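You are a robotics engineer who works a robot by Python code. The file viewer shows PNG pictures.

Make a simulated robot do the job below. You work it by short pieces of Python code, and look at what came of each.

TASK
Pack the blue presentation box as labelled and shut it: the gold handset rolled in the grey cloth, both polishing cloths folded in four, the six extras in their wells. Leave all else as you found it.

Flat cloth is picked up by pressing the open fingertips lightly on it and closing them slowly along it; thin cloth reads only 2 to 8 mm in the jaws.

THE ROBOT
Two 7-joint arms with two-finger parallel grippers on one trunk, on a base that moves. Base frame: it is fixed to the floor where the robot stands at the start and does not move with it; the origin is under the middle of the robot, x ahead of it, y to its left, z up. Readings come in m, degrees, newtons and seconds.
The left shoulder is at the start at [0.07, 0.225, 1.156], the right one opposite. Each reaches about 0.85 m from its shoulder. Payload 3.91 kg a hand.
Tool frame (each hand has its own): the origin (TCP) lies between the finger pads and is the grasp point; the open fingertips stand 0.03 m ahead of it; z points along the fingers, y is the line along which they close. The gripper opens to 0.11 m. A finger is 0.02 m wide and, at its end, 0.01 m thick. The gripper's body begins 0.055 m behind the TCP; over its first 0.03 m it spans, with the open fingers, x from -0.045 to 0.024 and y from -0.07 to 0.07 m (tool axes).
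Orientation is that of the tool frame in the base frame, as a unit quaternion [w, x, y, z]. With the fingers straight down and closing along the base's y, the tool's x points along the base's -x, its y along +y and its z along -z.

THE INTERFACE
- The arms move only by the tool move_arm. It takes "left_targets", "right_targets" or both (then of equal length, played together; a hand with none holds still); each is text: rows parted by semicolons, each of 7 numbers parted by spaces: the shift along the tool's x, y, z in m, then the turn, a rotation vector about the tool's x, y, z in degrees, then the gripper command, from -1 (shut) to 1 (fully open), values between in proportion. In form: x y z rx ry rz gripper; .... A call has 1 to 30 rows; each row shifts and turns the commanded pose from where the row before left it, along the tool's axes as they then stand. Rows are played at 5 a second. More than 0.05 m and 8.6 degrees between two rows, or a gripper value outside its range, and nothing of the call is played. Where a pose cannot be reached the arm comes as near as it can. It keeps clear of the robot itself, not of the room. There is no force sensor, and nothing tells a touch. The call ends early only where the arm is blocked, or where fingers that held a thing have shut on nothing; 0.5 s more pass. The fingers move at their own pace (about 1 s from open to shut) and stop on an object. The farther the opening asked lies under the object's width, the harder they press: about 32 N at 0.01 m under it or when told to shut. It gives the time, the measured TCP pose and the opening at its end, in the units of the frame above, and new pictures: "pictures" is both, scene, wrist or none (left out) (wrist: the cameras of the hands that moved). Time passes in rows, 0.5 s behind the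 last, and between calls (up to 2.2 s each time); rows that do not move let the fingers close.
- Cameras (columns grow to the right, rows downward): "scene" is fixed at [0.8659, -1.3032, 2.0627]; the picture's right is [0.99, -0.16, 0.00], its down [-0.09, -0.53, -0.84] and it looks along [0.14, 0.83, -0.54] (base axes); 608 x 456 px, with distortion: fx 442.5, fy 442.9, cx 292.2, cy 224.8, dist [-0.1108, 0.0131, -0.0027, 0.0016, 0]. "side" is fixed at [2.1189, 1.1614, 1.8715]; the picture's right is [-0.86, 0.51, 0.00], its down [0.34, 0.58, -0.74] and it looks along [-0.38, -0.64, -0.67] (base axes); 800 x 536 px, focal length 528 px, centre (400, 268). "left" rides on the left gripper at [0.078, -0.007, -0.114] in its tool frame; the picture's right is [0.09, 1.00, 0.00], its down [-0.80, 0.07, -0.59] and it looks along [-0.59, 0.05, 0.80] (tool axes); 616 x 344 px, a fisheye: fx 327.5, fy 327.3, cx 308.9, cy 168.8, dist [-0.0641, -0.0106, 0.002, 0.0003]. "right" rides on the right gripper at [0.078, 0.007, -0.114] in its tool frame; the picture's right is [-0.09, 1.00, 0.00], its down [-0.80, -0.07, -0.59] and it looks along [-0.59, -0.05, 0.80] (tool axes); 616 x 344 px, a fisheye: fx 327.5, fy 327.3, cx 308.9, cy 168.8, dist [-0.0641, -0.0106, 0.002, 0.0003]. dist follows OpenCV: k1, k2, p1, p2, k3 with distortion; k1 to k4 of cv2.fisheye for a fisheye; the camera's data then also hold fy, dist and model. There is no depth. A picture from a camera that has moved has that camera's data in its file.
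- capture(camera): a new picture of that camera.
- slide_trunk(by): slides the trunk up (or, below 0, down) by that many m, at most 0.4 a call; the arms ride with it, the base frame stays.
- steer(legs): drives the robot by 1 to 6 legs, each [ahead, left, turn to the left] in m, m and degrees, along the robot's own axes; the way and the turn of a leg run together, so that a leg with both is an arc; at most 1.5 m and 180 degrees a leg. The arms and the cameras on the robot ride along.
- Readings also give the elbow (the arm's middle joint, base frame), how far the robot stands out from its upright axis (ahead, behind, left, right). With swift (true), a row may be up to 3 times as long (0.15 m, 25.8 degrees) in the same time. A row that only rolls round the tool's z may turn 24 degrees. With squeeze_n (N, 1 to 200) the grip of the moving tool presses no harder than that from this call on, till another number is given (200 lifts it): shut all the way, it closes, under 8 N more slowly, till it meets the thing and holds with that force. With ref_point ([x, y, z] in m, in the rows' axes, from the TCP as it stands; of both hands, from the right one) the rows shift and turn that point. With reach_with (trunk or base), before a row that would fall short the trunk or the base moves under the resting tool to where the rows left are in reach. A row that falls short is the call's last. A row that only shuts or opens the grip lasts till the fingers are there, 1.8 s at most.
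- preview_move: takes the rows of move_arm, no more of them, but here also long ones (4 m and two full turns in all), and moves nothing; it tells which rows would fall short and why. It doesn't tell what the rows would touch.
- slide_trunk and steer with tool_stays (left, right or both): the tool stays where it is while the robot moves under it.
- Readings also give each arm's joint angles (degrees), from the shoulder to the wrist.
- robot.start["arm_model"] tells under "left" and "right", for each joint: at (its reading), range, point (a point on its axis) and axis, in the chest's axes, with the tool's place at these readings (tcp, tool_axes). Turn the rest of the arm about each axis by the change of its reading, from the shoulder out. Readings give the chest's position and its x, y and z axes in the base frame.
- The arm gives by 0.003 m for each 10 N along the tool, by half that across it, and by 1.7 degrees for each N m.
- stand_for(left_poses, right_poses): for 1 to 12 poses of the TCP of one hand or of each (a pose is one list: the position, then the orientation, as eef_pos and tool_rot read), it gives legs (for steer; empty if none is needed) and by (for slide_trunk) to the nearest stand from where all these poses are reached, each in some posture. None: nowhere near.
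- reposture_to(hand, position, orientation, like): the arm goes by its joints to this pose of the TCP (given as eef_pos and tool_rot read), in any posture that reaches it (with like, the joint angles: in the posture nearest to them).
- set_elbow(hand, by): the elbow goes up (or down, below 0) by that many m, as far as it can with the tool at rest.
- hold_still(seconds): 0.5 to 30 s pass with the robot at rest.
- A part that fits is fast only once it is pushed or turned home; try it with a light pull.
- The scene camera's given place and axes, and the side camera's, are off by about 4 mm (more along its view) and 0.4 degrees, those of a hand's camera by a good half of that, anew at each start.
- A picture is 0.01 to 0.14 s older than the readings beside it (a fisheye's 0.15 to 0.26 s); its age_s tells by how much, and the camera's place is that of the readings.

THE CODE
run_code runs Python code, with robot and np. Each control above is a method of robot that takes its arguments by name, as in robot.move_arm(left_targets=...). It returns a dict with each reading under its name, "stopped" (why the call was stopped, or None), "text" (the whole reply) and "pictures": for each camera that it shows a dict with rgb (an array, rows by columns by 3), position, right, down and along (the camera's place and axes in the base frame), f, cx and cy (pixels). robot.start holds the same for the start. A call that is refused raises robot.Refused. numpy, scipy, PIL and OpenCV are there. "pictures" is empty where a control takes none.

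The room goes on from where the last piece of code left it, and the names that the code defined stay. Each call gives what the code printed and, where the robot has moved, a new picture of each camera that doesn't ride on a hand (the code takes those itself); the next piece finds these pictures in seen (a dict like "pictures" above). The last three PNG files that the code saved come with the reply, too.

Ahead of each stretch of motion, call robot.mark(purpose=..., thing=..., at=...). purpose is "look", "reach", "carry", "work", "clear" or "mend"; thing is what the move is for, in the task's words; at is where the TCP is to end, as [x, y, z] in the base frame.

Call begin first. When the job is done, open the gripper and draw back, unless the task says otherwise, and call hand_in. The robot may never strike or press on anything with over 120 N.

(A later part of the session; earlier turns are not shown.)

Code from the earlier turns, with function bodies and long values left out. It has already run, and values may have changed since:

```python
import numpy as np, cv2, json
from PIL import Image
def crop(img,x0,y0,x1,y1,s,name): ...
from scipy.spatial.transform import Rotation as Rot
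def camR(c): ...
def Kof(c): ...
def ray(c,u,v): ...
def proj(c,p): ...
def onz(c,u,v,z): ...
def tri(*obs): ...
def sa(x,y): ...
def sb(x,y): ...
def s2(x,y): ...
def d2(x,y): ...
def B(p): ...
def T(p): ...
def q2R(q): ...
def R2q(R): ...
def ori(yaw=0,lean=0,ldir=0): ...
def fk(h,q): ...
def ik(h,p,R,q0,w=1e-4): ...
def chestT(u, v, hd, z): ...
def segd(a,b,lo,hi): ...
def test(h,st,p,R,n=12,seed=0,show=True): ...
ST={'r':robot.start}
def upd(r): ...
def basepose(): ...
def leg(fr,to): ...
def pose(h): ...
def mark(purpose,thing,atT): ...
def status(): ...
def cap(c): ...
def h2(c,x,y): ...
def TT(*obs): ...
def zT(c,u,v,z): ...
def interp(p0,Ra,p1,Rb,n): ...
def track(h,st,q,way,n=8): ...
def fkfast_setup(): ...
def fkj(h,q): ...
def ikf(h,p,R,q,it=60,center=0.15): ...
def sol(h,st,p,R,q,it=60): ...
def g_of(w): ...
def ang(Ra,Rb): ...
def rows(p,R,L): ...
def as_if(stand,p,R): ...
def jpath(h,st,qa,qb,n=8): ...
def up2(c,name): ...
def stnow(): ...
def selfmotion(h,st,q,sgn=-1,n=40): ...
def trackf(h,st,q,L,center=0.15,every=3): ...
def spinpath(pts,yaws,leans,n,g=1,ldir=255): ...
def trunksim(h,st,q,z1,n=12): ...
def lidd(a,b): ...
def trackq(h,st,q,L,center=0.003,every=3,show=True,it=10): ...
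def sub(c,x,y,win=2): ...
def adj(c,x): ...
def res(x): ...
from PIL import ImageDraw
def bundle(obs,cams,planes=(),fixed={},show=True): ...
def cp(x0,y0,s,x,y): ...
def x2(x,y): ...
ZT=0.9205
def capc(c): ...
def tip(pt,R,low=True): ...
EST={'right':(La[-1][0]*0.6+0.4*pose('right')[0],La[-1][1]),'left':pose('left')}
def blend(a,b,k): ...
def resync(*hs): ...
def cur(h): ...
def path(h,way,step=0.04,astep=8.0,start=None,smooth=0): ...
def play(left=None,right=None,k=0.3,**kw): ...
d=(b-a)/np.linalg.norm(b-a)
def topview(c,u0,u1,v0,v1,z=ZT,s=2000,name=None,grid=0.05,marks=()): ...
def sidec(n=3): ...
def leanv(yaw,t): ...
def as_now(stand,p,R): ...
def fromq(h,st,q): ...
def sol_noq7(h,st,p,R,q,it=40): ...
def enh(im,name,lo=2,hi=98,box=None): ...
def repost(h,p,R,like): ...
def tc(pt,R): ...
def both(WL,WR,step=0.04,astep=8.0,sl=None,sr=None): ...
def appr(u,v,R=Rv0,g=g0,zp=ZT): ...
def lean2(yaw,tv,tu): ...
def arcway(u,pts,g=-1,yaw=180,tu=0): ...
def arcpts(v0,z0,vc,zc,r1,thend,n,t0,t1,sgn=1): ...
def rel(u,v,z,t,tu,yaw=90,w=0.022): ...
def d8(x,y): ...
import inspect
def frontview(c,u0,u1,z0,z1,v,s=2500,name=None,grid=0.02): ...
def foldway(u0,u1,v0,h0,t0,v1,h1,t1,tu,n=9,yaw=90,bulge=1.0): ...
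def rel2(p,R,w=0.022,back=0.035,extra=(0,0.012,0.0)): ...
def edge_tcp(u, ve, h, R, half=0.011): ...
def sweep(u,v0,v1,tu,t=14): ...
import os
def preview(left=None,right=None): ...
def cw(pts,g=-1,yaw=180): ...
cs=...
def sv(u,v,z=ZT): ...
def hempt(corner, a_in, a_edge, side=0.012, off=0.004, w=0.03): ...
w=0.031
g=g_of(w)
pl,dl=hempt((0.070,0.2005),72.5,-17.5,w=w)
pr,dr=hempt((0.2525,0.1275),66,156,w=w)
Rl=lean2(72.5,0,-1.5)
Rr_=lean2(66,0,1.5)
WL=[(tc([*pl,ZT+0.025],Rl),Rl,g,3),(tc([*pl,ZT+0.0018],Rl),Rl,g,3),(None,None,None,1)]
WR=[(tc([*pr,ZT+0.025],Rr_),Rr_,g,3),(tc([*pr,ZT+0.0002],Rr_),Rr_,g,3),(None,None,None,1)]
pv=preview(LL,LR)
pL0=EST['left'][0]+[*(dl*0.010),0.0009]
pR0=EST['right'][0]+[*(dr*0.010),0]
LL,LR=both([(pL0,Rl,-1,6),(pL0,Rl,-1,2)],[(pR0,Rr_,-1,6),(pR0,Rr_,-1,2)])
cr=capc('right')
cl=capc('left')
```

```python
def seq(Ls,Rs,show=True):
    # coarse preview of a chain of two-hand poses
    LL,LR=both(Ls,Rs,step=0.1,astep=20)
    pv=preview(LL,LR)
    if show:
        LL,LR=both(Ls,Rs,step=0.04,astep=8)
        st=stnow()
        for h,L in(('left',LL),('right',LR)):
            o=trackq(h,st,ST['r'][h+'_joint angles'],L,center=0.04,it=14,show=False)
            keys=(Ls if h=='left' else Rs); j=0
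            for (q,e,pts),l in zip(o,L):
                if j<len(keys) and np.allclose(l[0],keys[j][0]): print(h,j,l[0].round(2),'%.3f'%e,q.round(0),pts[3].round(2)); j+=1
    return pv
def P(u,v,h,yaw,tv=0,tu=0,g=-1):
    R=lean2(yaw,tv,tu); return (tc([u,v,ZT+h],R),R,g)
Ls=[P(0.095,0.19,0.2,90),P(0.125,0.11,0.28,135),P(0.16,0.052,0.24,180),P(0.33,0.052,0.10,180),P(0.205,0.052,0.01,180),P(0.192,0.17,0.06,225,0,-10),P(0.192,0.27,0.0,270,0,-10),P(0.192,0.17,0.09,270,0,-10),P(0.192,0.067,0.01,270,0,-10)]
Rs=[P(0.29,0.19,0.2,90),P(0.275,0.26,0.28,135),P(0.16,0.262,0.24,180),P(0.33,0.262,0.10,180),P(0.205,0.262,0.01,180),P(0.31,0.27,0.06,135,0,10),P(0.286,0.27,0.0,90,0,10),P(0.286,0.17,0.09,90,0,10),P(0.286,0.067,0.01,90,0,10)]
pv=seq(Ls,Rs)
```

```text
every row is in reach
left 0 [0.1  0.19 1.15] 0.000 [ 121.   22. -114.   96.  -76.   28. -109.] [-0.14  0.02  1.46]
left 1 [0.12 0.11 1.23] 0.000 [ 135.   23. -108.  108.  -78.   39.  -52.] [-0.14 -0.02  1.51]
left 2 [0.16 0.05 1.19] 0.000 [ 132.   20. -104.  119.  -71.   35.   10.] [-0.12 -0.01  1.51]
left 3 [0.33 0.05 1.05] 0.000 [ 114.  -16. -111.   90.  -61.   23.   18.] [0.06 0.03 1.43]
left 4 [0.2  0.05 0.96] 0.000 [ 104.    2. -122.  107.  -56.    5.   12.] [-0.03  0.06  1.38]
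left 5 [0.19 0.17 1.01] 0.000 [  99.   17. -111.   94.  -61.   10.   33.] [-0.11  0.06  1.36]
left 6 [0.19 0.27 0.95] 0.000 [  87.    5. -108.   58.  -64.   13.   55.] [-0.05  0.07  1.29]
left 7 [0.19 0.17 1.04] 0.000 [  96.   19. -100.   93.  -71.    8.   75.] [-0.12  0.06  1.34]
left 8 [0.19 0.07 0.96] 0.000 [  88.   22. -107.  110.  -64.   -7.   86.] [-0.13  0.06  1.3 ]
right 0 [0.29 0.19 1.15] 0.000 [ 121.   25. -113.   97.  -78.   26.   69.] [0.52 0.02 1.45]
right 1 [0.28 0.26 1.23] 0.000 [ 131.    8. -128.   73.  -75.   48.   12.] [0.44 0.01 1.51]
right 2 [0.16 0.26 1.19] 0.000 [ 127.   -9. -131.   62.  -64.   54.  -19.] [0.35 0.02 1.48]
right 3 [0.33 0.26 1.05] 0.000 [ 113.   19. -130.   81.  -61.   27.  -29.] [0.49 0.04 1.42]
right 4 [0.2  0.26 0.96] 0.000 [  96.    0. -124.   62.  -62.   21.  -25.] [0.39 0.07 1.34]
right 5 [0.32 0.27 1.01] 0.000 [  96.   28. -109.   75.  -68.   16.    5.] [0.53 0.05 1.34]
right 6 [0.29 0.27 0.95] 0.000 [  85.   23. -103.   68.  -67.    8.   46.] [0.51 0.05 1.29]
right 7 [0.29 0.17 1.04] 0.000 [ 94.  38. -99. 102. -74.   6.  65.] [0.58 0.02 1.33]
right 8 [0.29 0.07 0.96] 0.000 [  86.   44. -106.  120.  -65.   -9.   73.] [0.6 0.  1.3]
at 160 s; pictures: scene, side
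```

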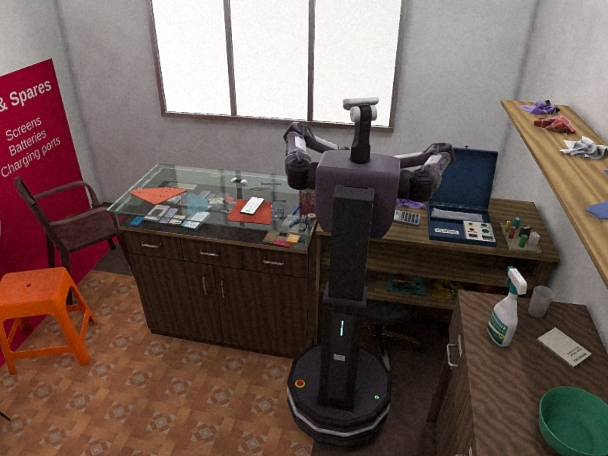

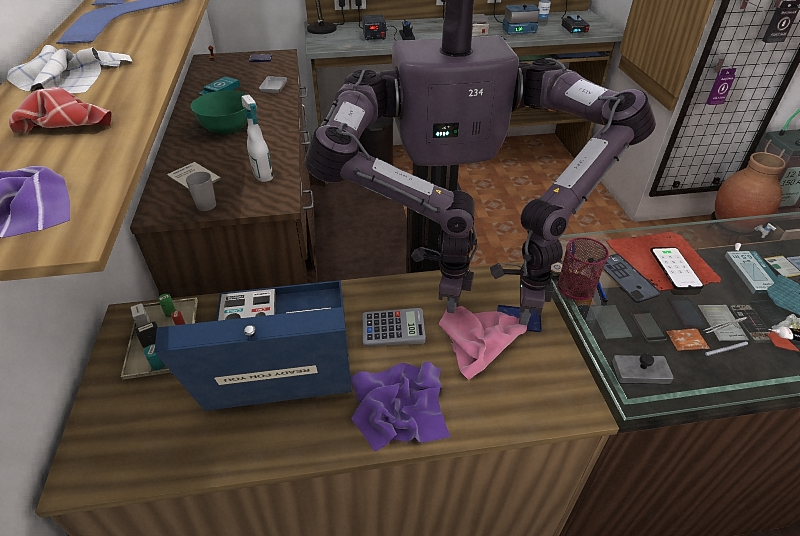

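```python
for t in (8,6,4,0):
    Ls=[P(0.095,0.19,0.1,90),P(0.10,0.19,0.1,180),P(0.15,0.27,0.06,270,0,-t),P(0.192,0.27,0.0,270,0,-t),P(0.192,0.17,0.09,270,0,-t),P(0.192,0.067,0.01,270,0,-t)]
    Rs=[P(0.33,0.19,0.1,90),P(0.35,0.19,0.1,90),P(0.33,0.27,0.06,90,0,t),P(0.286,0.27,0.0,90,0,t),P(0.286,0.17,0.09,90,0,t),P(0.286,0.067,0.01,90,0,t)]
    print(t); pv=seq(Ls,Rs,show=False)
```

```text
8
every row is in reach
6
every row is in reach
4
every row is in reach
0
every row is in reach
at 160 s; pictures: scene, side
```

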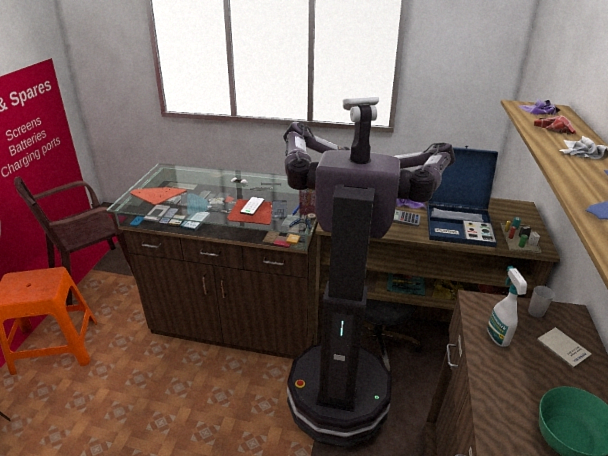

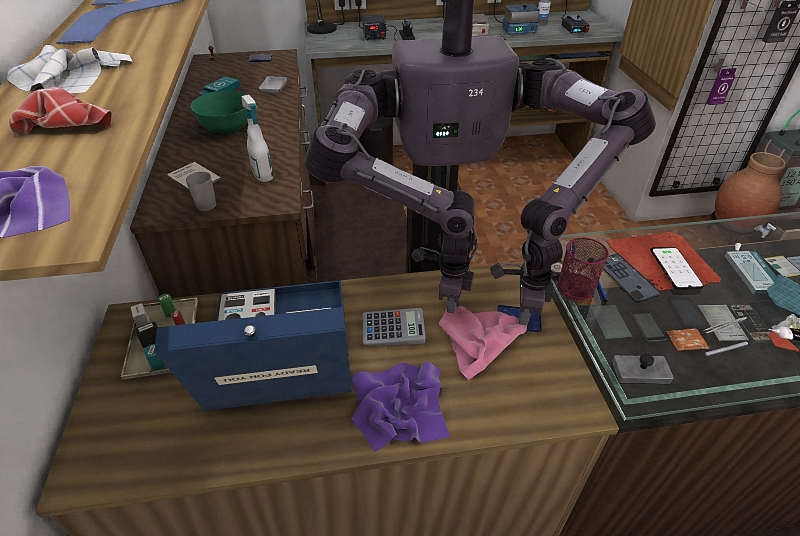

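```python
st=stnow(); c_,Rc_=chestT(*st)
for h in('left','right'):
    f=fkj(h,ST['r'][h+'_joint angles']); print(h); print((f[2]@Rc_.T+c_).round(3)); print((np.array(f[3])@Rc_.T).round(2))
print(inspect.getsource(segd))
cs=sidec(4); I=Image.fromarray(cs['rgb']).crop((290,50,670,350)).resize((1330,1050),Image.BICUBIC); d=ImageDraw.Draw(I)
for h in('left','right'):
    f=fkj(h,ST['r'][h+'_joint angles']); px=proj(cs,B(f[2]@Rc_.T+c_))
    px=(px-[290,50]+0.5)*3.5
    for i,p in enumerate(px): d.ellipse([p[0]-4,p[1]-4,p[0]+4,p[1]+4],fill='yellow'); d.text((p[0]+6,p[1]),str(i),fill='cyan')
I.save('/tmp/a.png')
```

```text
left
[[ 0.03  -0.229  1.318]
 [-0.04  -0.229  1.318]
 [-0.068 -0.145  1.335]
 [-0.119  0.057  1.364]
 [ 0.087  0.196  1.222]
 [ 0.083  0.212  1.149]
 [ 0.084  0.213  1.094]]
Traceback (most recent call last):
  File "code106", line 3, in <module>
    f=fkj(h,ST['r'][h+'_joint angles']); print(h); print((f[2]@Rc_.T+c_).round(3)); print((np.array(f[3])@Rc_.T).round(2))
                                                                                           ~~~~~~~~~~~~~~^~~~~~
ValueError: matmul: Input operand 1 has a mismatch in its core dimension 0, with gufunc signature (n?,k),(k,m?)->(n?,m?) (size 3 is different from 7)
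at 160 s; pictures: none, as the robot has not moved
```

```python
cs=sidec(4); I=Image.fromarray(np.clip(cs['rgb']*1.5,0,255).astype(np.uint8)).crop((290,50,670,350)).resize((1330,1050),Image.BICUBIC); d=ImageDraw.Draw(I)
for h in('left','right'):
    f=fkj(h,ST['r'][h+'_joint angles']); P3=f[2]@Rc_.T+c_; print(h,P3.round(3)); px=proj(cs,B(P3))
    px=(px-[290,50]+0.5)*3.5
    for i,p in enumerate(px):
        d.ellipse([p[0]-4,p[1]-4,p[0]+4,p[1]+4],fill='yellow'); d.text((p[0]+6,p[1]),str(i),fill='cyan')
        dist=np.dot(B(P3[i])-cs['position'],cs['along']); rr=0.05*528/dist*3.5
        if i>=3: d.ellipse([p[0]-rr,p[1]-rr,p[0]+rr,p[1]+rr],outline='lime')
I.save('/tmp/a.png')
```

```text
left [[ 0.03  -0.229  1.318]
 [-0.04  -0.229  1.318]
 [-0.068 -0.145  1.335]
 [-0.119  0.057  1.364]
 [ 0.087  0.196  1.222]
 [ 0.083  0.212  1.149]
 [ 0.084  0.213  1.094]]
right [[ 0.34  -0.228  1.318]
 [ 0.41  -0.227  1.318]
 [ 0.444 -0.144  1.323]
 [ 0.506  0.057  1.329]
 [ 0.257  0.145  1.22 ]
 [ 0.255  0.146  1.145]
 [ 0.254  0.147  1.09 ]]
at 160 s; pictures: a.png
```

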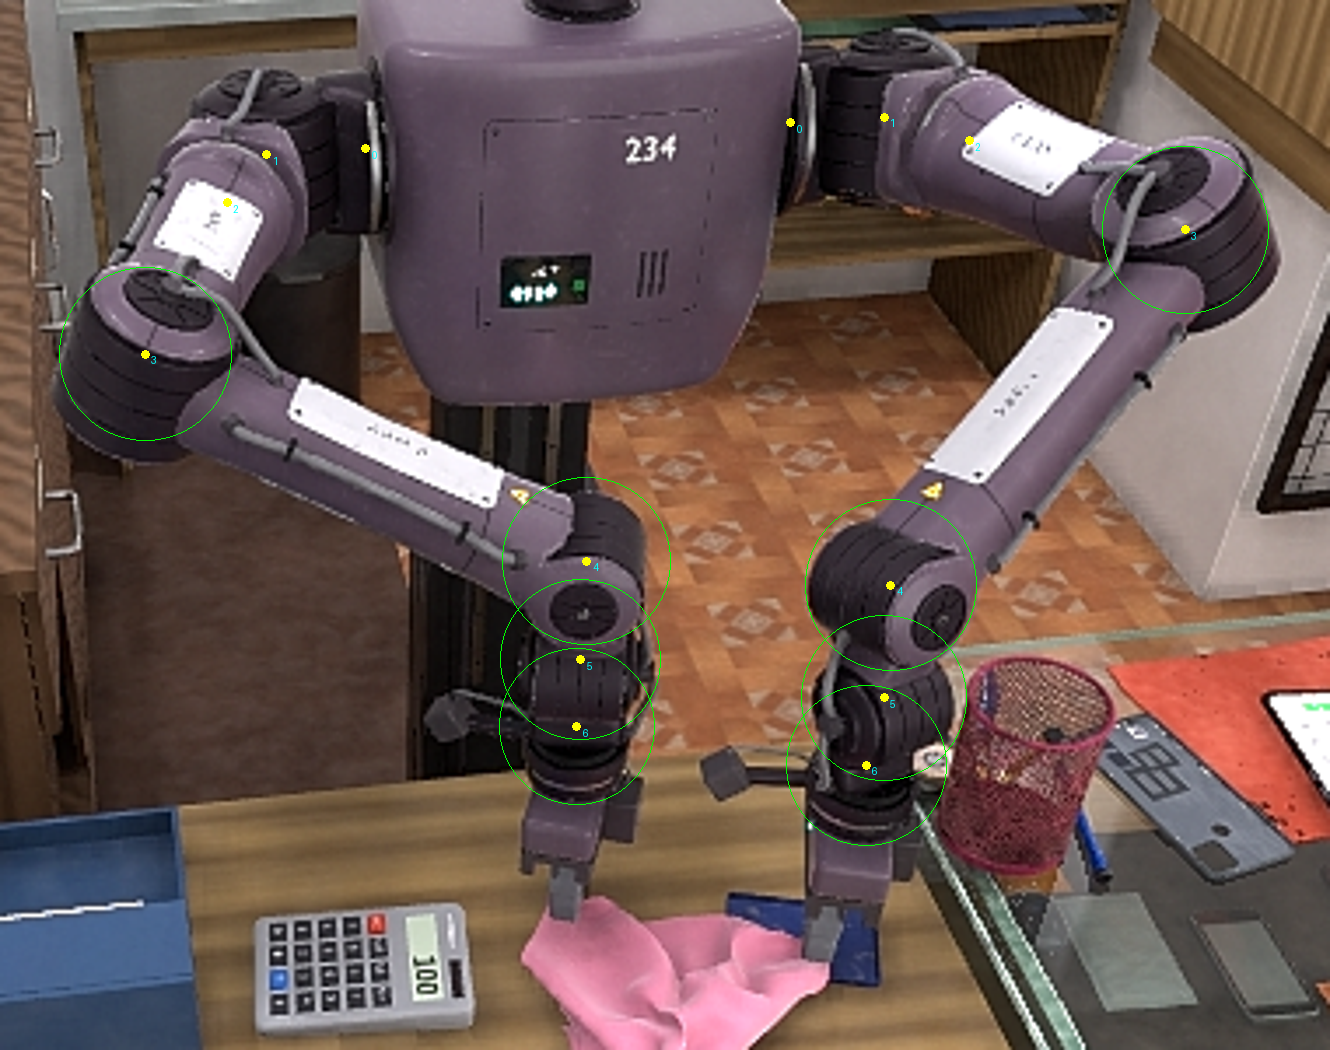

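```python
def spheres(pts,p,R):
    S=[(pts[3],0.065),(pts[4],0.052),(pts[5],0.046),(pts[6],0.042)]
    S+=[(pts[3]+(pts[4]-pts[3])*t,0.035) for t in np.linspace(0.15,0.85,8)]
    S+=[(pts[1]+(pts[3]-pts[1])*t,0.05) for t in (0.4,0.7)]
    for y in (-0.055,-0.028,0,0.028,0.055):
        for x in (-0.03,0.009):
            for z in (-0.07,-0.095): S.append((p+R@[x,y,z],0.019))
    S+=[(p+R@[0.082,0,-0.118],0.022),(p+R@[0.05,0,-0.125],0.012),(p+R@[0,0,-0.125],0.04)]
    S+=[(p+R@[0,0,z],0.016) for z in (0.02,-0.01,-0.04)]
    return np.array([s[0] for s in S]),np.array([s[1] for s in S])
def clear2(LL,LR,every=2,st=None,ql=None,qr=None):
    st=st or stnow(); n=max(len(LL),len(LR)); LL=list(LL)+[LL[-1]]*(n-len(LL)); LR=list(LR)+[LR[-1]]*(n-len(LR))
    a=trackq('left',st,ql if ql is not None else ST['r']['left_joint angles'],LL,center=0.04,it=14,show=False)
    b=trackq('right',st,qr if qr is not None else ST['r']['right_joint angles'],LR,center=0.04,it=14,show=False)
    out=[]
    for i in range(n):
        pa,ra=spheres(a[i][2],*LL[i][:2]); pb,rb=spheres(b[i][2],*LR[i][:2])
        D=np.linalg.norm(pa[:,None]-pb[None],axis=2)-ra[:,None]-rb[None]; k=np.unravel_index(D.argmin(),D.shape); out.append(D.min())
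        sh=segd(b[i][2][3],b[i][2][4],np.array([.787,-2,1.425]),np.array([1.2,.5,1.45]))
        if every and (i%every==0 or i==n-1): print(i,LL[i][0].round(2),LR[i][0].round(2),'gap %.3f'%D.min(),tuple(int(x) for x in k),'e %.3f %.3f'%(a[i][1],b[i][1]),'q5',int(a[i][0][4]),int(b[i][0][4]),'shelf %.2f'%sh)
    print('min gap %.3f'%min(out)); return a[-1][0],b[-1][0]
def pair(cu,cv,th,s,h,yl=None,yr=None,tl=(0,0),tr=(0,0),g=-1,n=None):
    d=np.array([np.cos(np.radians(th)),np.sin(np.radians(th))])*s/2
    a=P(cu-d[0],cv-d[1],h,yl if yl is not None else th+90,*tl,g); b=P(cu+d[0],cv+d[1],h,yr if yr is not None else th+90,*tr,g)
    return (a+(n,),b+(n,)) if n else (a,b)
K=[pair(0.169,0.183,-19,0.180,0.035,74,70),pair(0.17,0.18,-10,0.19,0.11,82,80),pair(0.17,0.175,12,0.203,0.20),pair(0.16,0.165,45,0.209,0.27,tl=(0,-3)),pair(0.14,0.158,75,0.21,0.275,tl=(0,-6)),pair(0.135,0.157,90,0.21,0.26,tl=(0,-8))]
for u,h in [(0.155,0.233),(0.18,0.216),(0.205,0.202),(0.23,0.187),(0.255,0.170),(0.279,0.152),(0.301,0.133),(0.32,0.115),(0.331,0.104)]:
    K.append(pair(u,0.157,90,0.21,h,tl=(0,-8)))
LL,LR=both([k[0] for k in K],[k[1] for k in K],step=0.035,astep=8)
ql,qr=clear2(LL,LR)
```

```text
0 [0.08 0.21 0.99] [0.25 0.15 0.99] gap 0.031 (34, 23) e 0.000 0.000 q5 -61 -69 shelf 0.29
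2 [0.08 0.2  1.04] [0.26 0.16 1.04] gap 0.037 (34, 23) e 0.000 0.000 q5 -66 -72 shelf 0.28
4 [0.07 0.18 1.09] [0.27 0.17 1.09] gap 0.041 (34, 23) e 0.000 0.000 q5 -72 -74 shelf 0.28
6 [0.07 0.15 1.15] [0.27 0.2  1.15] gap 0.053 (34, 23) e 0.000 0.000 q5 -77 -75 shelf 0.29
8 [0.08 0.13 1.18] [0.26 0.21 1.18] gap 0.050 (34, 23) e 0.000 0.000 q5 -77 -74 shelf 0.32
10 [0.08 0.1  1.21] [0.24 0.23 1.21] gap 0.058 (34, 23) e 0.000 0.000 q5 -77 -74 shelf 0.35
12 [0.09 0.08 1.22] [0.22 0.24 1.22] gap 0.060 (34, 23) e 0.000 0.000 q5 -76 -72 shelf 0.38
14 [0.1  0.07 1.22] [0.18 0.25 1.22] gap 0.058 (34, 1) e 0.000 0.000 q5 -74 -68 shelf 0.42
16 [0.12 0.05 1.22] [0.15 0.26 1.22] gap 0.055 (34, 1) e 0.000 0.000 q5 -71 -64 shelf 0.46
18 [0.15 0.05 1.18] [0.16 0.26 1.18] gap 0.057 (2, 10) e 0.000 0.000 q5 -66 -62 shelf 0.45
20 [0.2  0.05 1.15] [0.2  0.26 1.15] gap 0.060 (34, 19) e 0.000 0.000 q5 -63 -63 shelf 0.40
22 [0.25 0.05 1.12] [0.26 0.26 1.12] gap 0.060 (34, 19) e 0.000 0.000 q5 -60 -63 shelf 0.35
24 [0.3  0.05 1.08] [0.3  0.26 1.08] gap 0.060 (34, 19) e 0.000 0.000 q5 -58 -62 shelf 0.31
26 [0.33 0.05 1.05] [0.33 0.26 1.05] gap 0.060 (34, 19) e 0.000 0.000 q5 -58 -63 shelf 0.29
min gap 0.031
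at 160 s; pictures: none, as the robot has not moved
```

```python
LL,LR=both([k[0] for k in K[:6]]+[(None,None,None,1)],[k[1] for k in K[:6]]+[(None,None,None,1)],step=0.035,astep=8)
pv=preview(LL,LR)
if 'every row' in pv['text']:
    mark('carry','pink polishing cloth: lift and spread it',LR[-1][0])
    r=play(LL,LR,k=0.5)
    cr=capc('right'); up2(cr,'/tmp/r.png')
    cl=capc('left'); up2(cl,'/tmp/l.png')
    cs=sidec(3); crop(cs['rgb'],410,170,630,400,4.5,'/tmp/s.png')
```

```text
every row is in reach
left at [0.1302 0.0522 1.2101] err [-0.0006  0.0002 -0.0001] 0.2deg w 0.002 q [ 135   33 -104  126  -67   36    8] elb [-0.19 -0.04  1.5 ]
right at [0.1343 0.2615 1.2107] err [-0.0007 -0.0005  0.0002] 0.3deg w 0.002 q [ 132  -14 -135   62  -57   60  -13] elb [ 0.32 -0.    1.5 ]
at 165 s; pictures: scene, side, r.png, l.png, s.png
```

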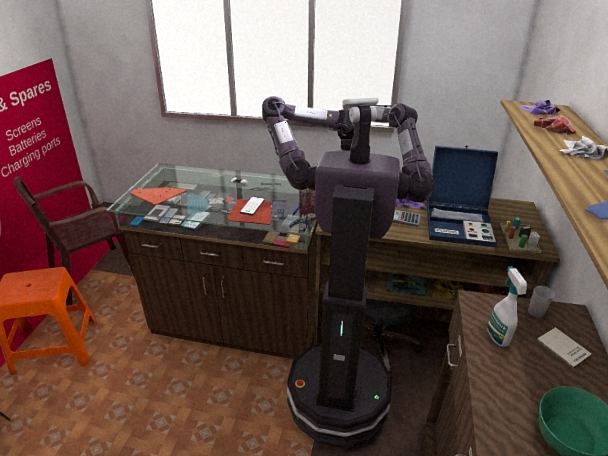

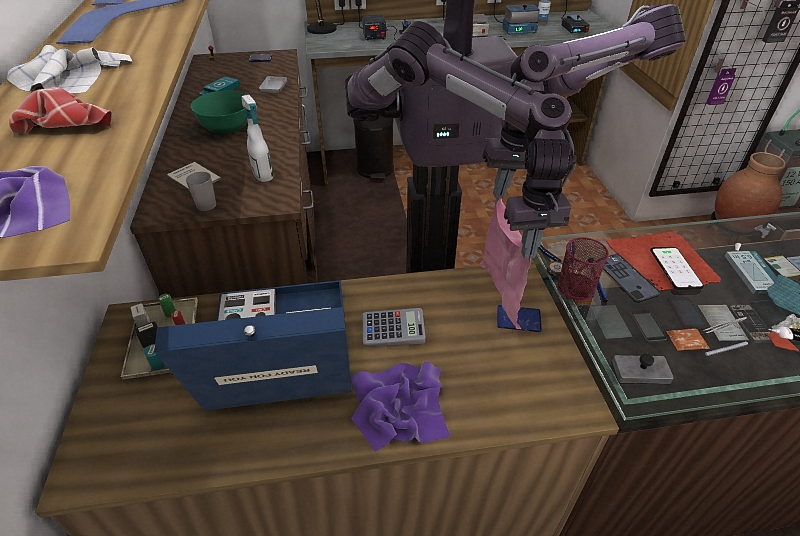

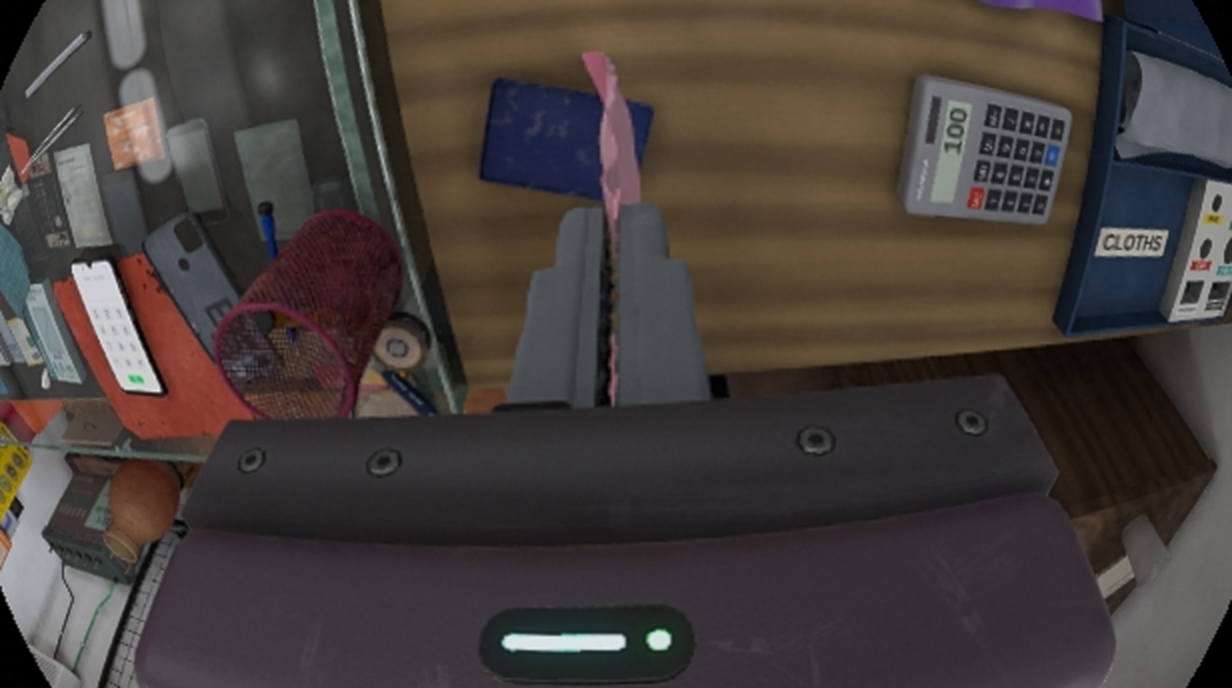

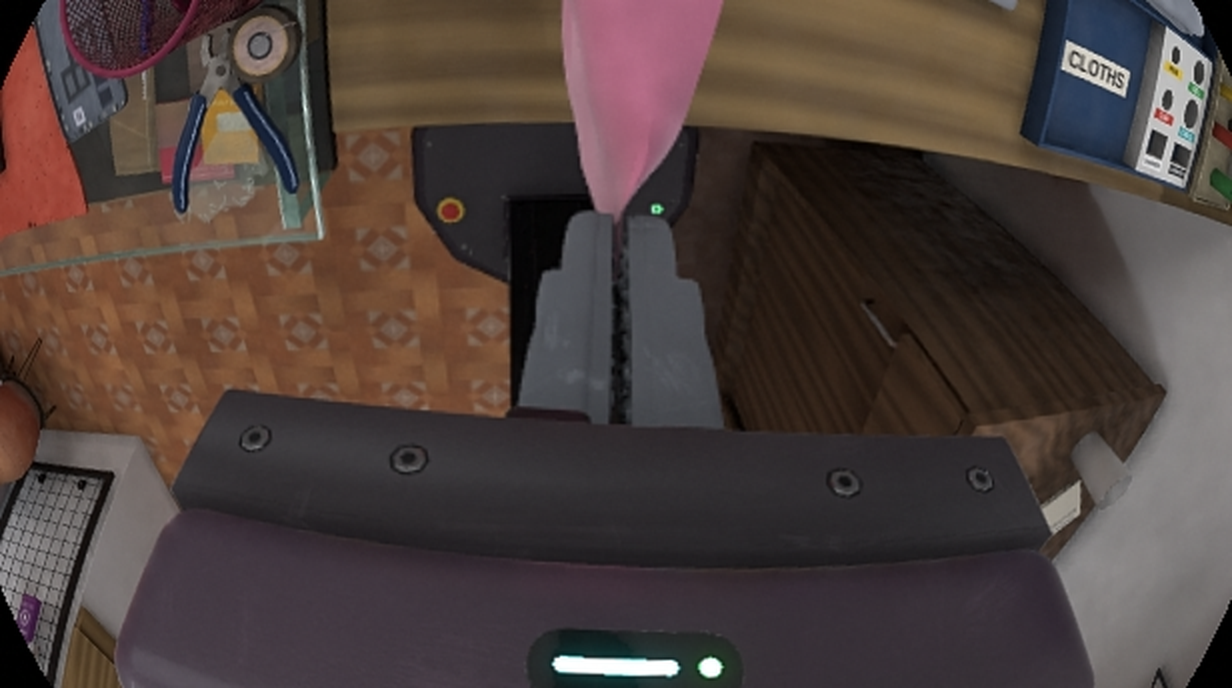

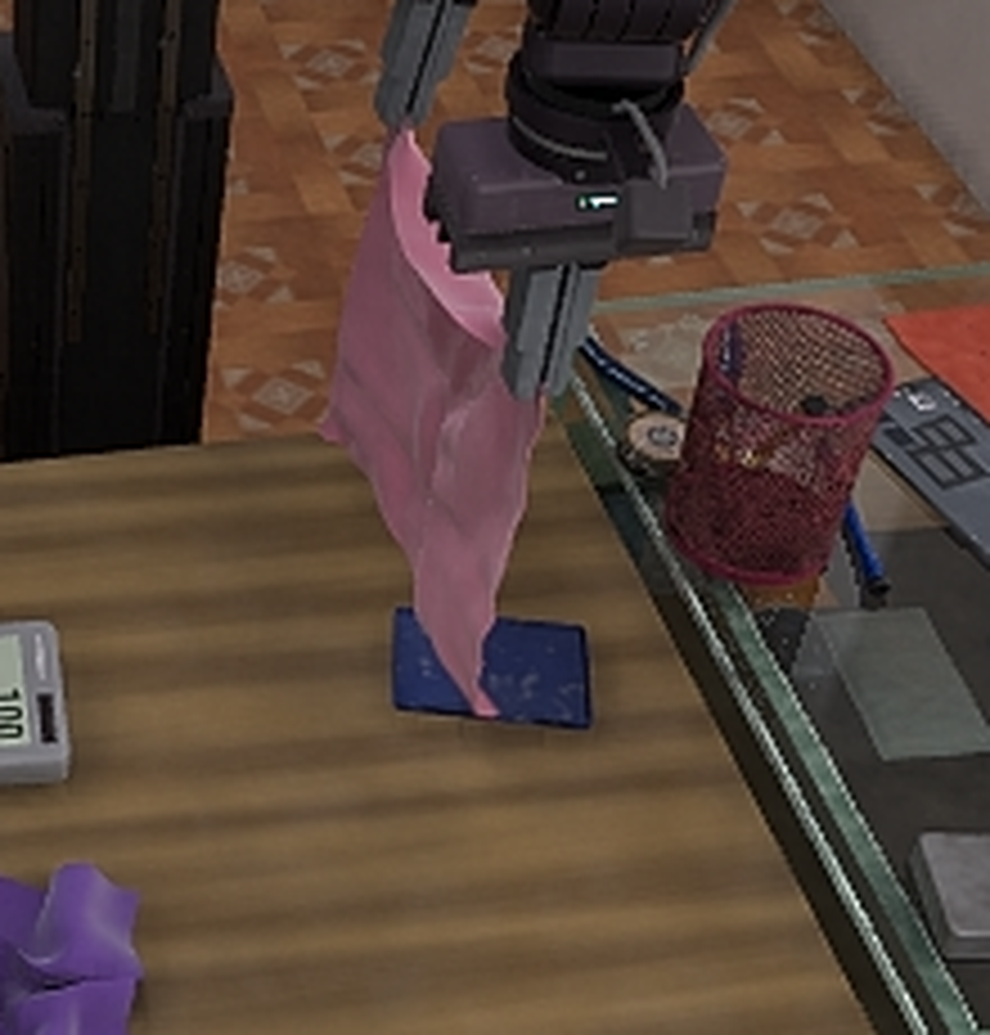

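```python
K2=[pair(u,0.157,90,0.213,h,tl=(0,-8),n=1) for u,h in [(0.157,0.238),(0.182,0.219),(0.207,0.204),(0.232,0.189),(0.257,0.172),(0.281,0.154),(0.303,0.135),(0.322,0.117),(0.333,0.106),(0.333,0.106)]]
LL,LR=both([k[0] for k in K2],[k[1] for k in K2])
pv=preview(LL,LR)
if 'every row' in pv['text']:
    mark('work','pink polishing cloth: lay its lower half flat',LR[-1][0])
    r=play(LL,LR,k=0.5)
    cr=capc('right'); up2(cr,'/tmp/r.png')
    cl=capc('left'); up2(cl,'/tmp/l.png')
    cs=sidec(3); topview(cs,0.05,0.4,-0.03,0.33,ZT,2800,'/tmp/s.png',grid=0.02);
```

```text
every row is in reach
left at [0.3285 0.0501 1.0555] err [-0.0003 -0.0004 -0.0007] 0.2deg w 0.002 q [ 114   -8 -109   99  -56   17   21] elb [0.02 0.04 1.43]
right at [0.3337 0.2637 1.0569] err [0.0007 0.0002 0.0004] 0.3deg w 0.002 q [ 114   21 -128   82  -64   26  -30] elb [0.5  0.04 1.42]
at 169 s; pictures: scene, side, r.png, l.png, s.png
```

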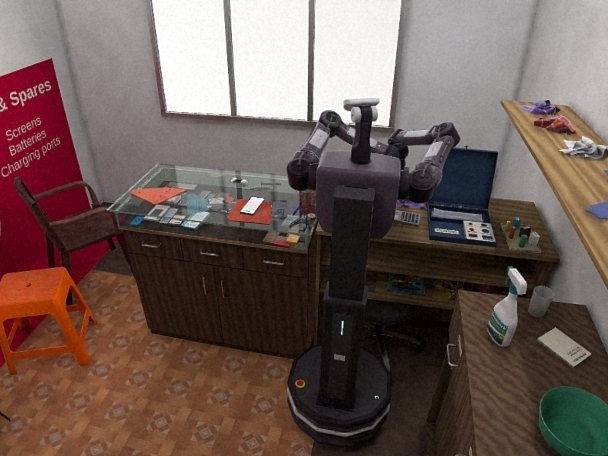

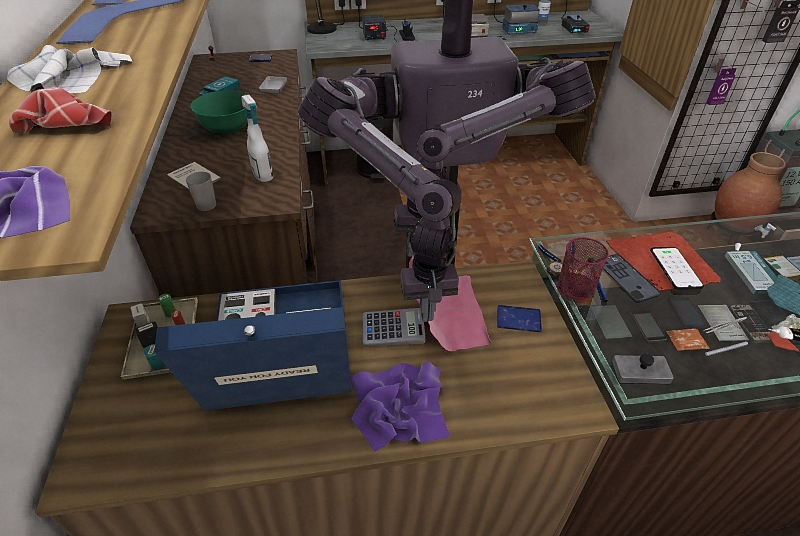

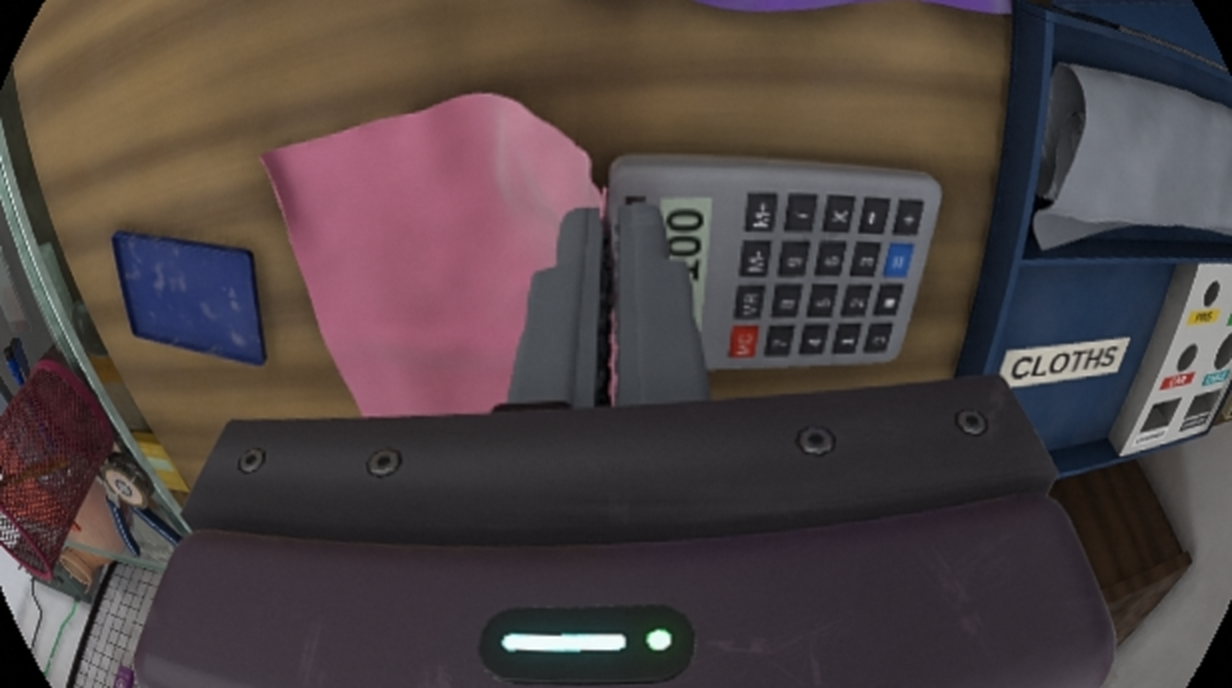

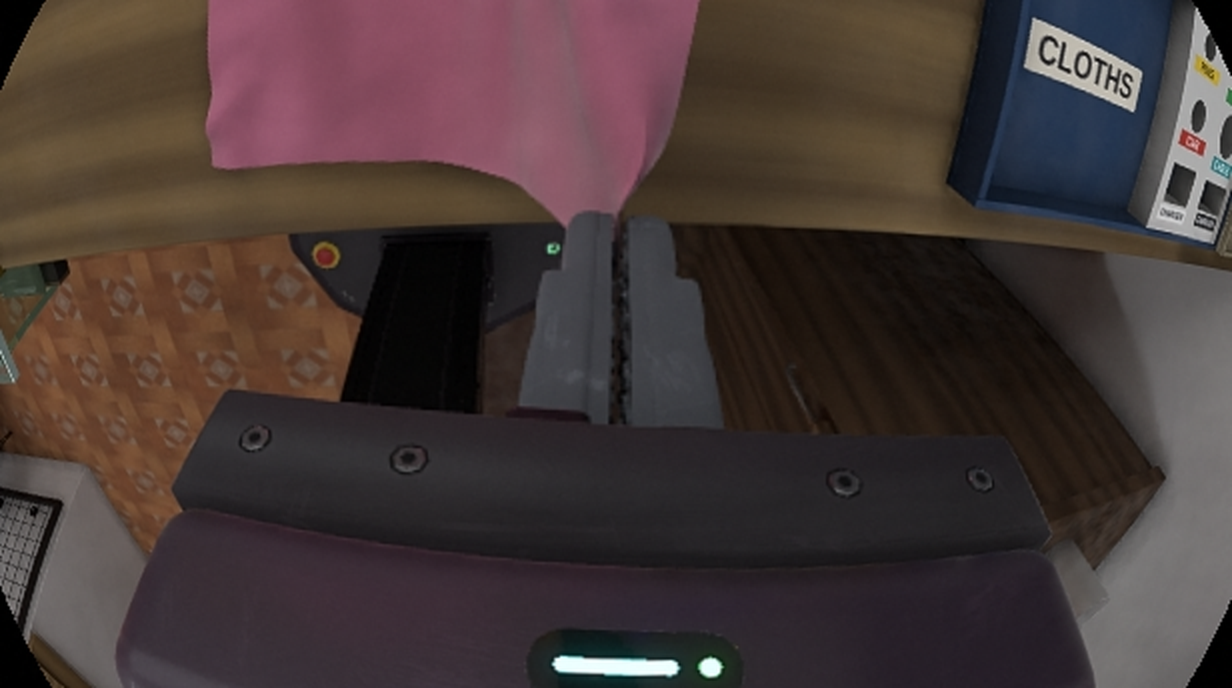

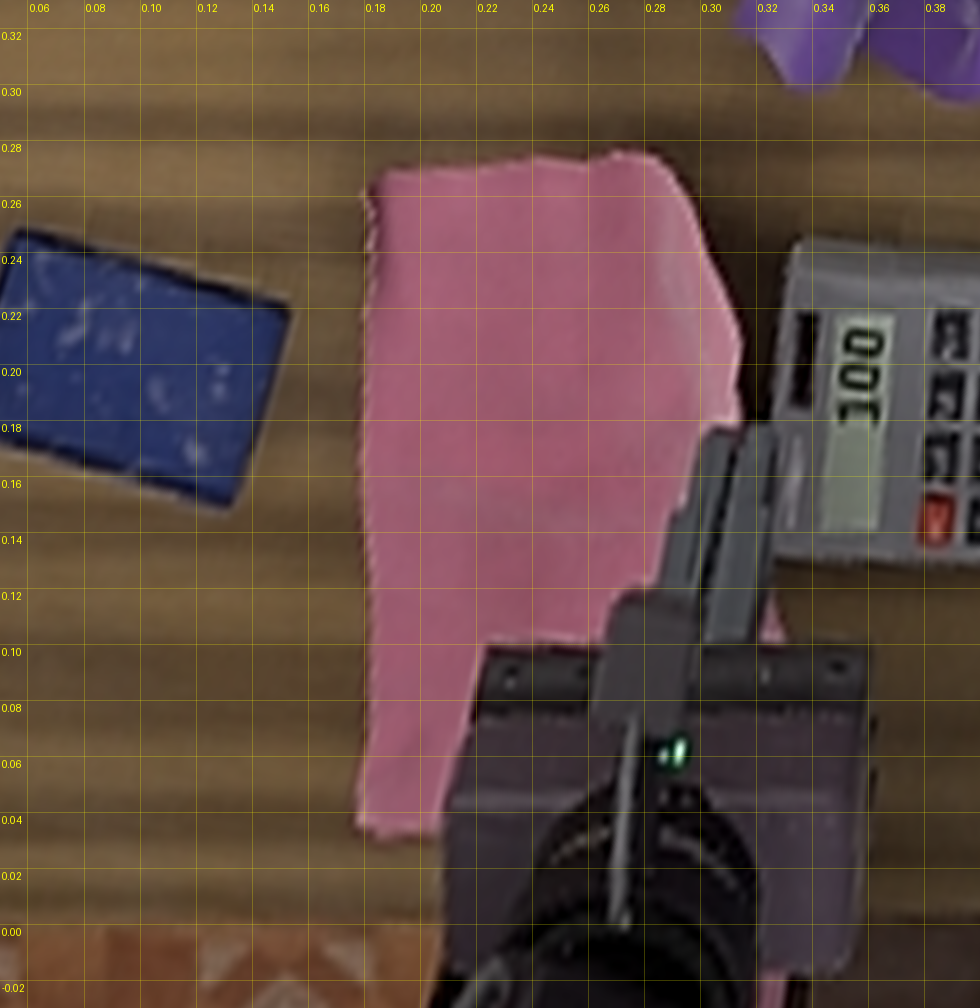

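```python
print(zT(*h2(cl,214,167),ZT+0.001), zT(*h2(cl,208,120),ZT+0.003),zT(*h2(cr,260,155),ZT+0.008),zT(*h2(cr,275,152),ZT+0.001))
def foldgen(p0,h0,p1,h1,R0_,R1_,n=9,bulge=0.75):
    W=[]; p0=np.array(p0); p1=np.array(p1)
    for s_ in np.linspace(0,1,n+1)[1:]:
        e=s_*s_*(3-2*s_)*0.5+0.5*s_; a=e*np.pi/2
        fv=bulge*np.sin(a)+(1-bulge)*e; fh=bulge*np.cos(a)+(1-bulge)*(1-e)
        R=R0_@Rot.from_rotvec(Rot.from_matrix(R0_.T@R1_).as_rotvec()*min(1,e*1.15)).as_matrix()
        W.append((tc([*(p0+(p1-p0)*fv),ZT+h1+(h0-h1)*fh],R),R,-1,1))
    return W
RLf=lean2(180,0,-22); RRf=lean2(180,0,-15)
fl=np.array([0.2055,0.0455]); fr=np.array([0.204,0.2585])
WL=foldgen((0.333,0.0505),0.106,fl,0.008,lean2(180,0,-8),RLf); WR=foldgen((0.333,0.2635),0.106,fr,0.008,lean2(180,0,0),RRf)
LL=path('left',WL+[(None,None,None,1)]); LR=path('right',WR+[(None,None,None,1)])
clear2(LL,LR,every=3)
pv=preview(LL,LR)
if 'every row' in pv['text']:
    mark('work','pink polishing cloth: first fold',LR[-1][0])
    r=play(LL,LR,k=0.3)
    cr=capc('right'); up2(cr,'/tmp/r.png')
    cl=capc('left'); up2(cl,'/tmp/l.png')
    cs=sidec(3); topview(cs,0.05,0.4,-0.03,0.33,ZT,2800,'/tmp/s.png',grid=0.02);
```

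```text
[0.171  0.0385 0.9215] [0.1723 0.0611 0.9235] [0.1769 0.2725 0.9285] [0.181  0.2703 0.9215]
0 [0.32 0.05 1.05] [0.32 0.26 1.05] gap 0.063 (34, 19) e 0.000 0.000 q5 -54 -65 shelf 0.30
3 [0.25 0.05 1.03] [0.25 0.26 1.03] gap 0.063 (34, 19) e 0.000 0.000 q5 -50 -70 shelf 0.38
6 [0.2  0.05 0.98] [0.21 0.26 0.98] gap 0.063 (34, 19) e 0.000 0.000 q5 -43 -74 shelf 0.47
9 [0.19 0.05 0.96] [0.2  0.26 0.96] gap 0.063 (34, 19) e 0.000 0.000 q5 -44 -76 shelf 0.49
min gap 0.063
every row is in reach
left at [0.1949 0.0464 0.956 ] err [ 0.0007  0.0009 -0.0003] 0.5deg w 0.002 q [ 103   22 -128  120  -34   -6    0] elb [-0.14  0.05  1.37]
right at [0.1961 0.26   0.9581] err [-0.0001  0.0015  0.0006] 0.3deg w 0.002 q [  96  -15 -134   51  -71   27  -23] elb [0.32 0.06 1.33]
at 172 s; pictures: scene, side, r.png, l.png, s.png
```

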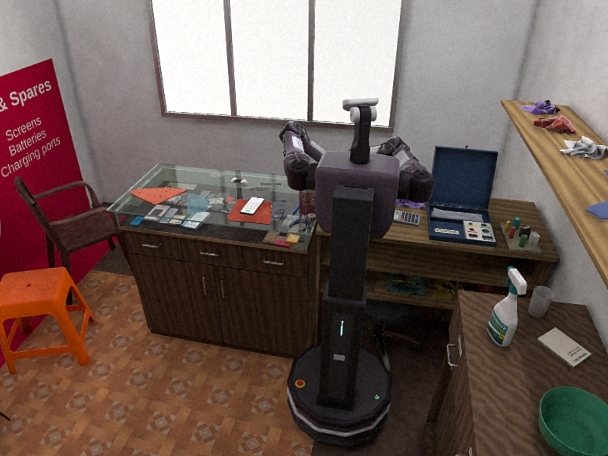

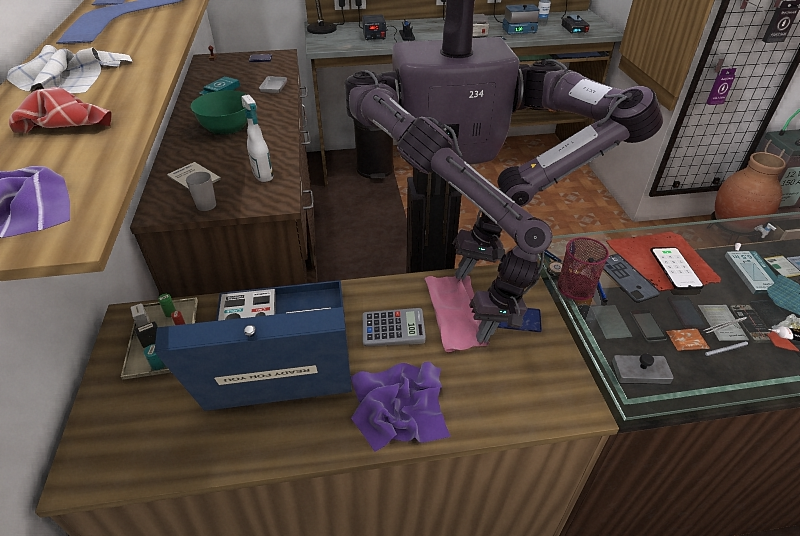

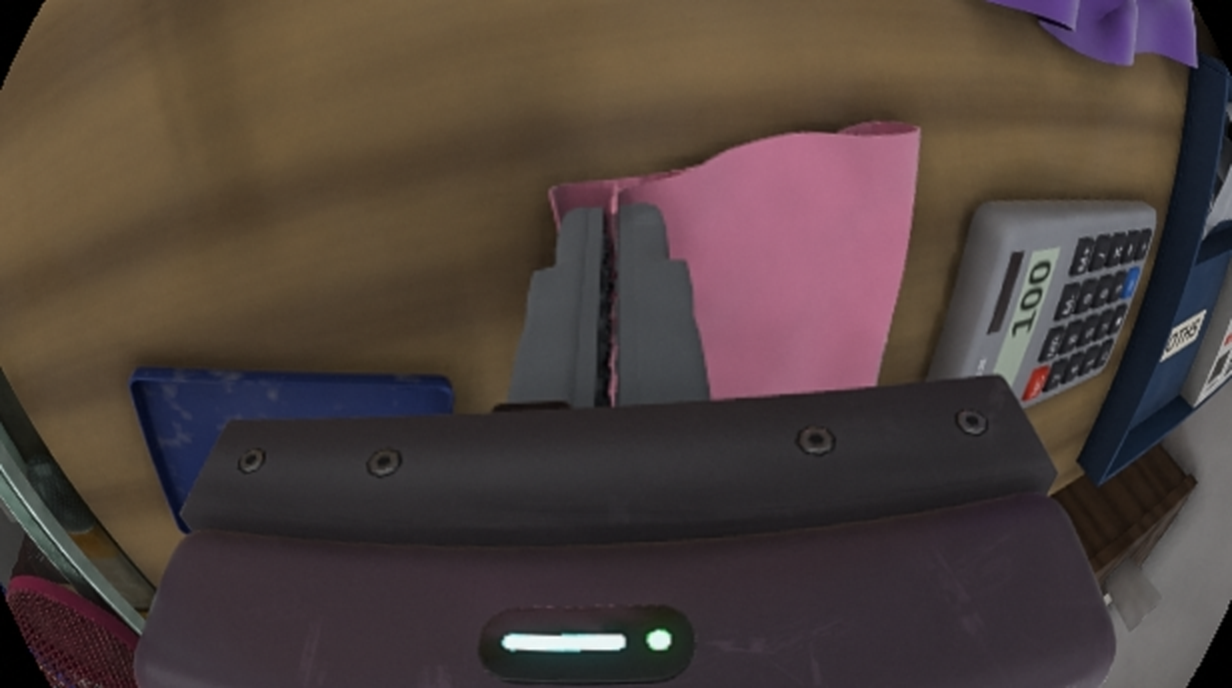

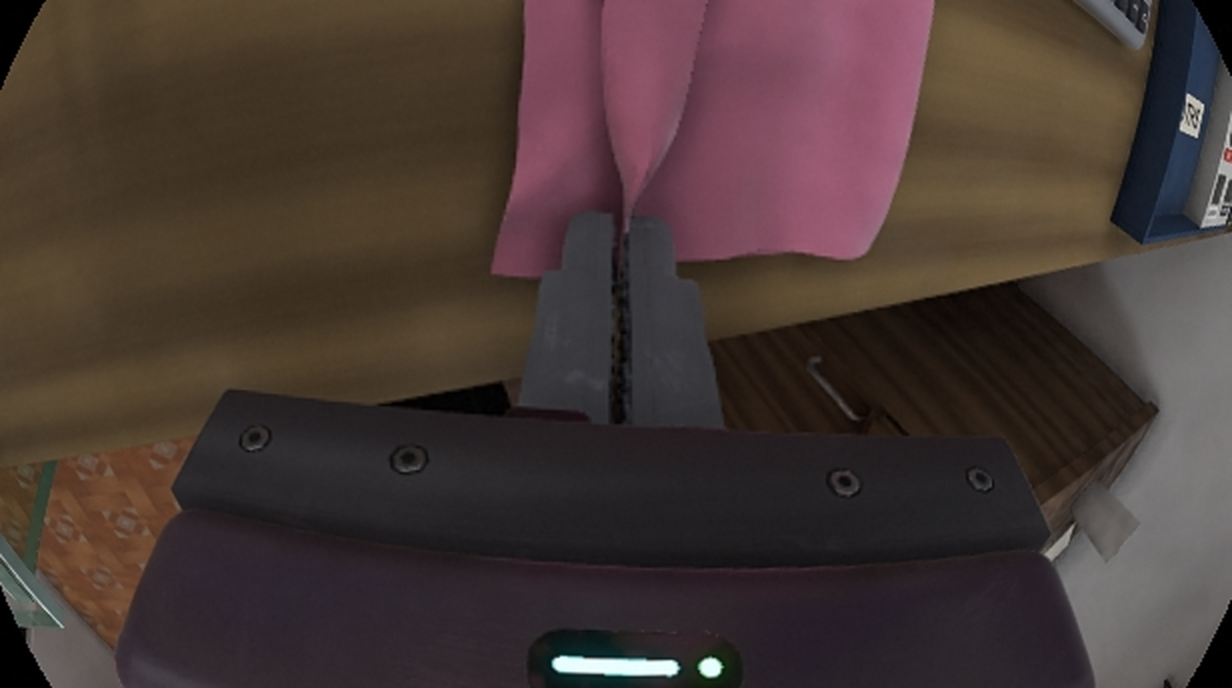

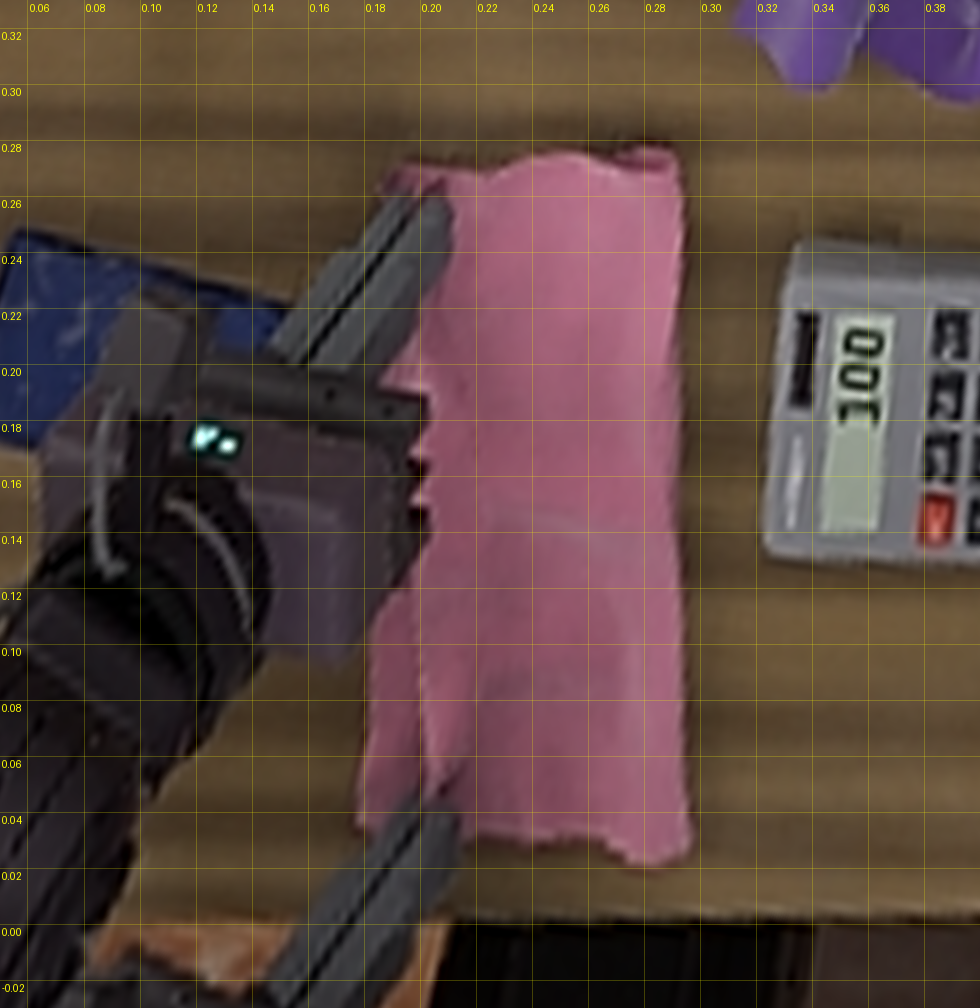

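```python
RLs=lean2(180,-4,-14); RRs=lean2(180,4,-12); gq=g_of(0.018)
def relw(p,R,w=0.018,back=0.022):
    up=R[:,1]*np.sign(R[2,1]); q=np.array(p,float)+up*w*0.3
    return [(tc(q,R),R,g_of(w),2),(tc(q-R[:,2]*back,R),R,g_of(w),2)]
WL=relw([*fl,ZT+0.008],RLf)+[(tc([0.235,0.066,ZT+0.04],RLs),RLs,-0.9,3),(None,None,None,1)]
WR=relw([*fr,ZT+0.008],RRf)+[(tc([0.235,0.238,ZT+0.04],RRs),RRs,-0.9,3),(None,None,None,1)]
LL,LR=both(WL,WR)
clear2(LL,LR,every=3)
pv=preview(LL,LR)
if 'every row' in pv['text']:
    mark('clear','pink polishing cloth: let go after the first fold',LR[-1][0])
    r=play(LL,LR,k=0.3)
    cr=capc('right'); up2(cr,'/tmp/r.png')
    cl=capc('left'); up2(cl,'/tmp/l.png')
    cs=sidec(3); topview(cs,0.05,0.4,-0.03,0.33,ZT,2800,'/tmp/s.png',grid=0.02);
```

```text
0 [0.2  0.05 0.96] [0.2  0.26 0.96] gap 0.063 (34, 19) e 0.000 0.000 q5 -35 -72 shelf 0.49
3 [0.19 0.05 0.98] [0.2  0.26 0.98] gap 0.063 (34, 19) e 0.000 0.000 q5 -42 -76 shelf 0.48
6 [0.23 0.06 0.99] [0.23 0.24 0.99] gap 0.042 (34, 23) e 0.000 0.000 q5 -54 -76 shelf 0.43
7 [0.23 0.06 0.99] [0.23 0.24 0.99] gap 0.042 (34, 23) e 0.000 0.000 q5 -54 -76 shelf 0.43
min gap 0.042
every row is in reach
left at [0.2277 0.0644 0.989 ] err [-0.      0.0005 -0.0005] 0.3deg w 0.0047 q [ 108   10 -121  115  -45   -2   12] elb [-0.08  0.06  1.4 ]
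right at [0.2296 0.2403 0.9901] err [0.0009 0.0003 0.0003] 0.3deg w 0.0059 q [ 102   -5 -129   65  -72   27  -24] elb [0.37 0.07 1.37]
at 175 s; pictures: scene, side, r.png, l.png, s.png
```

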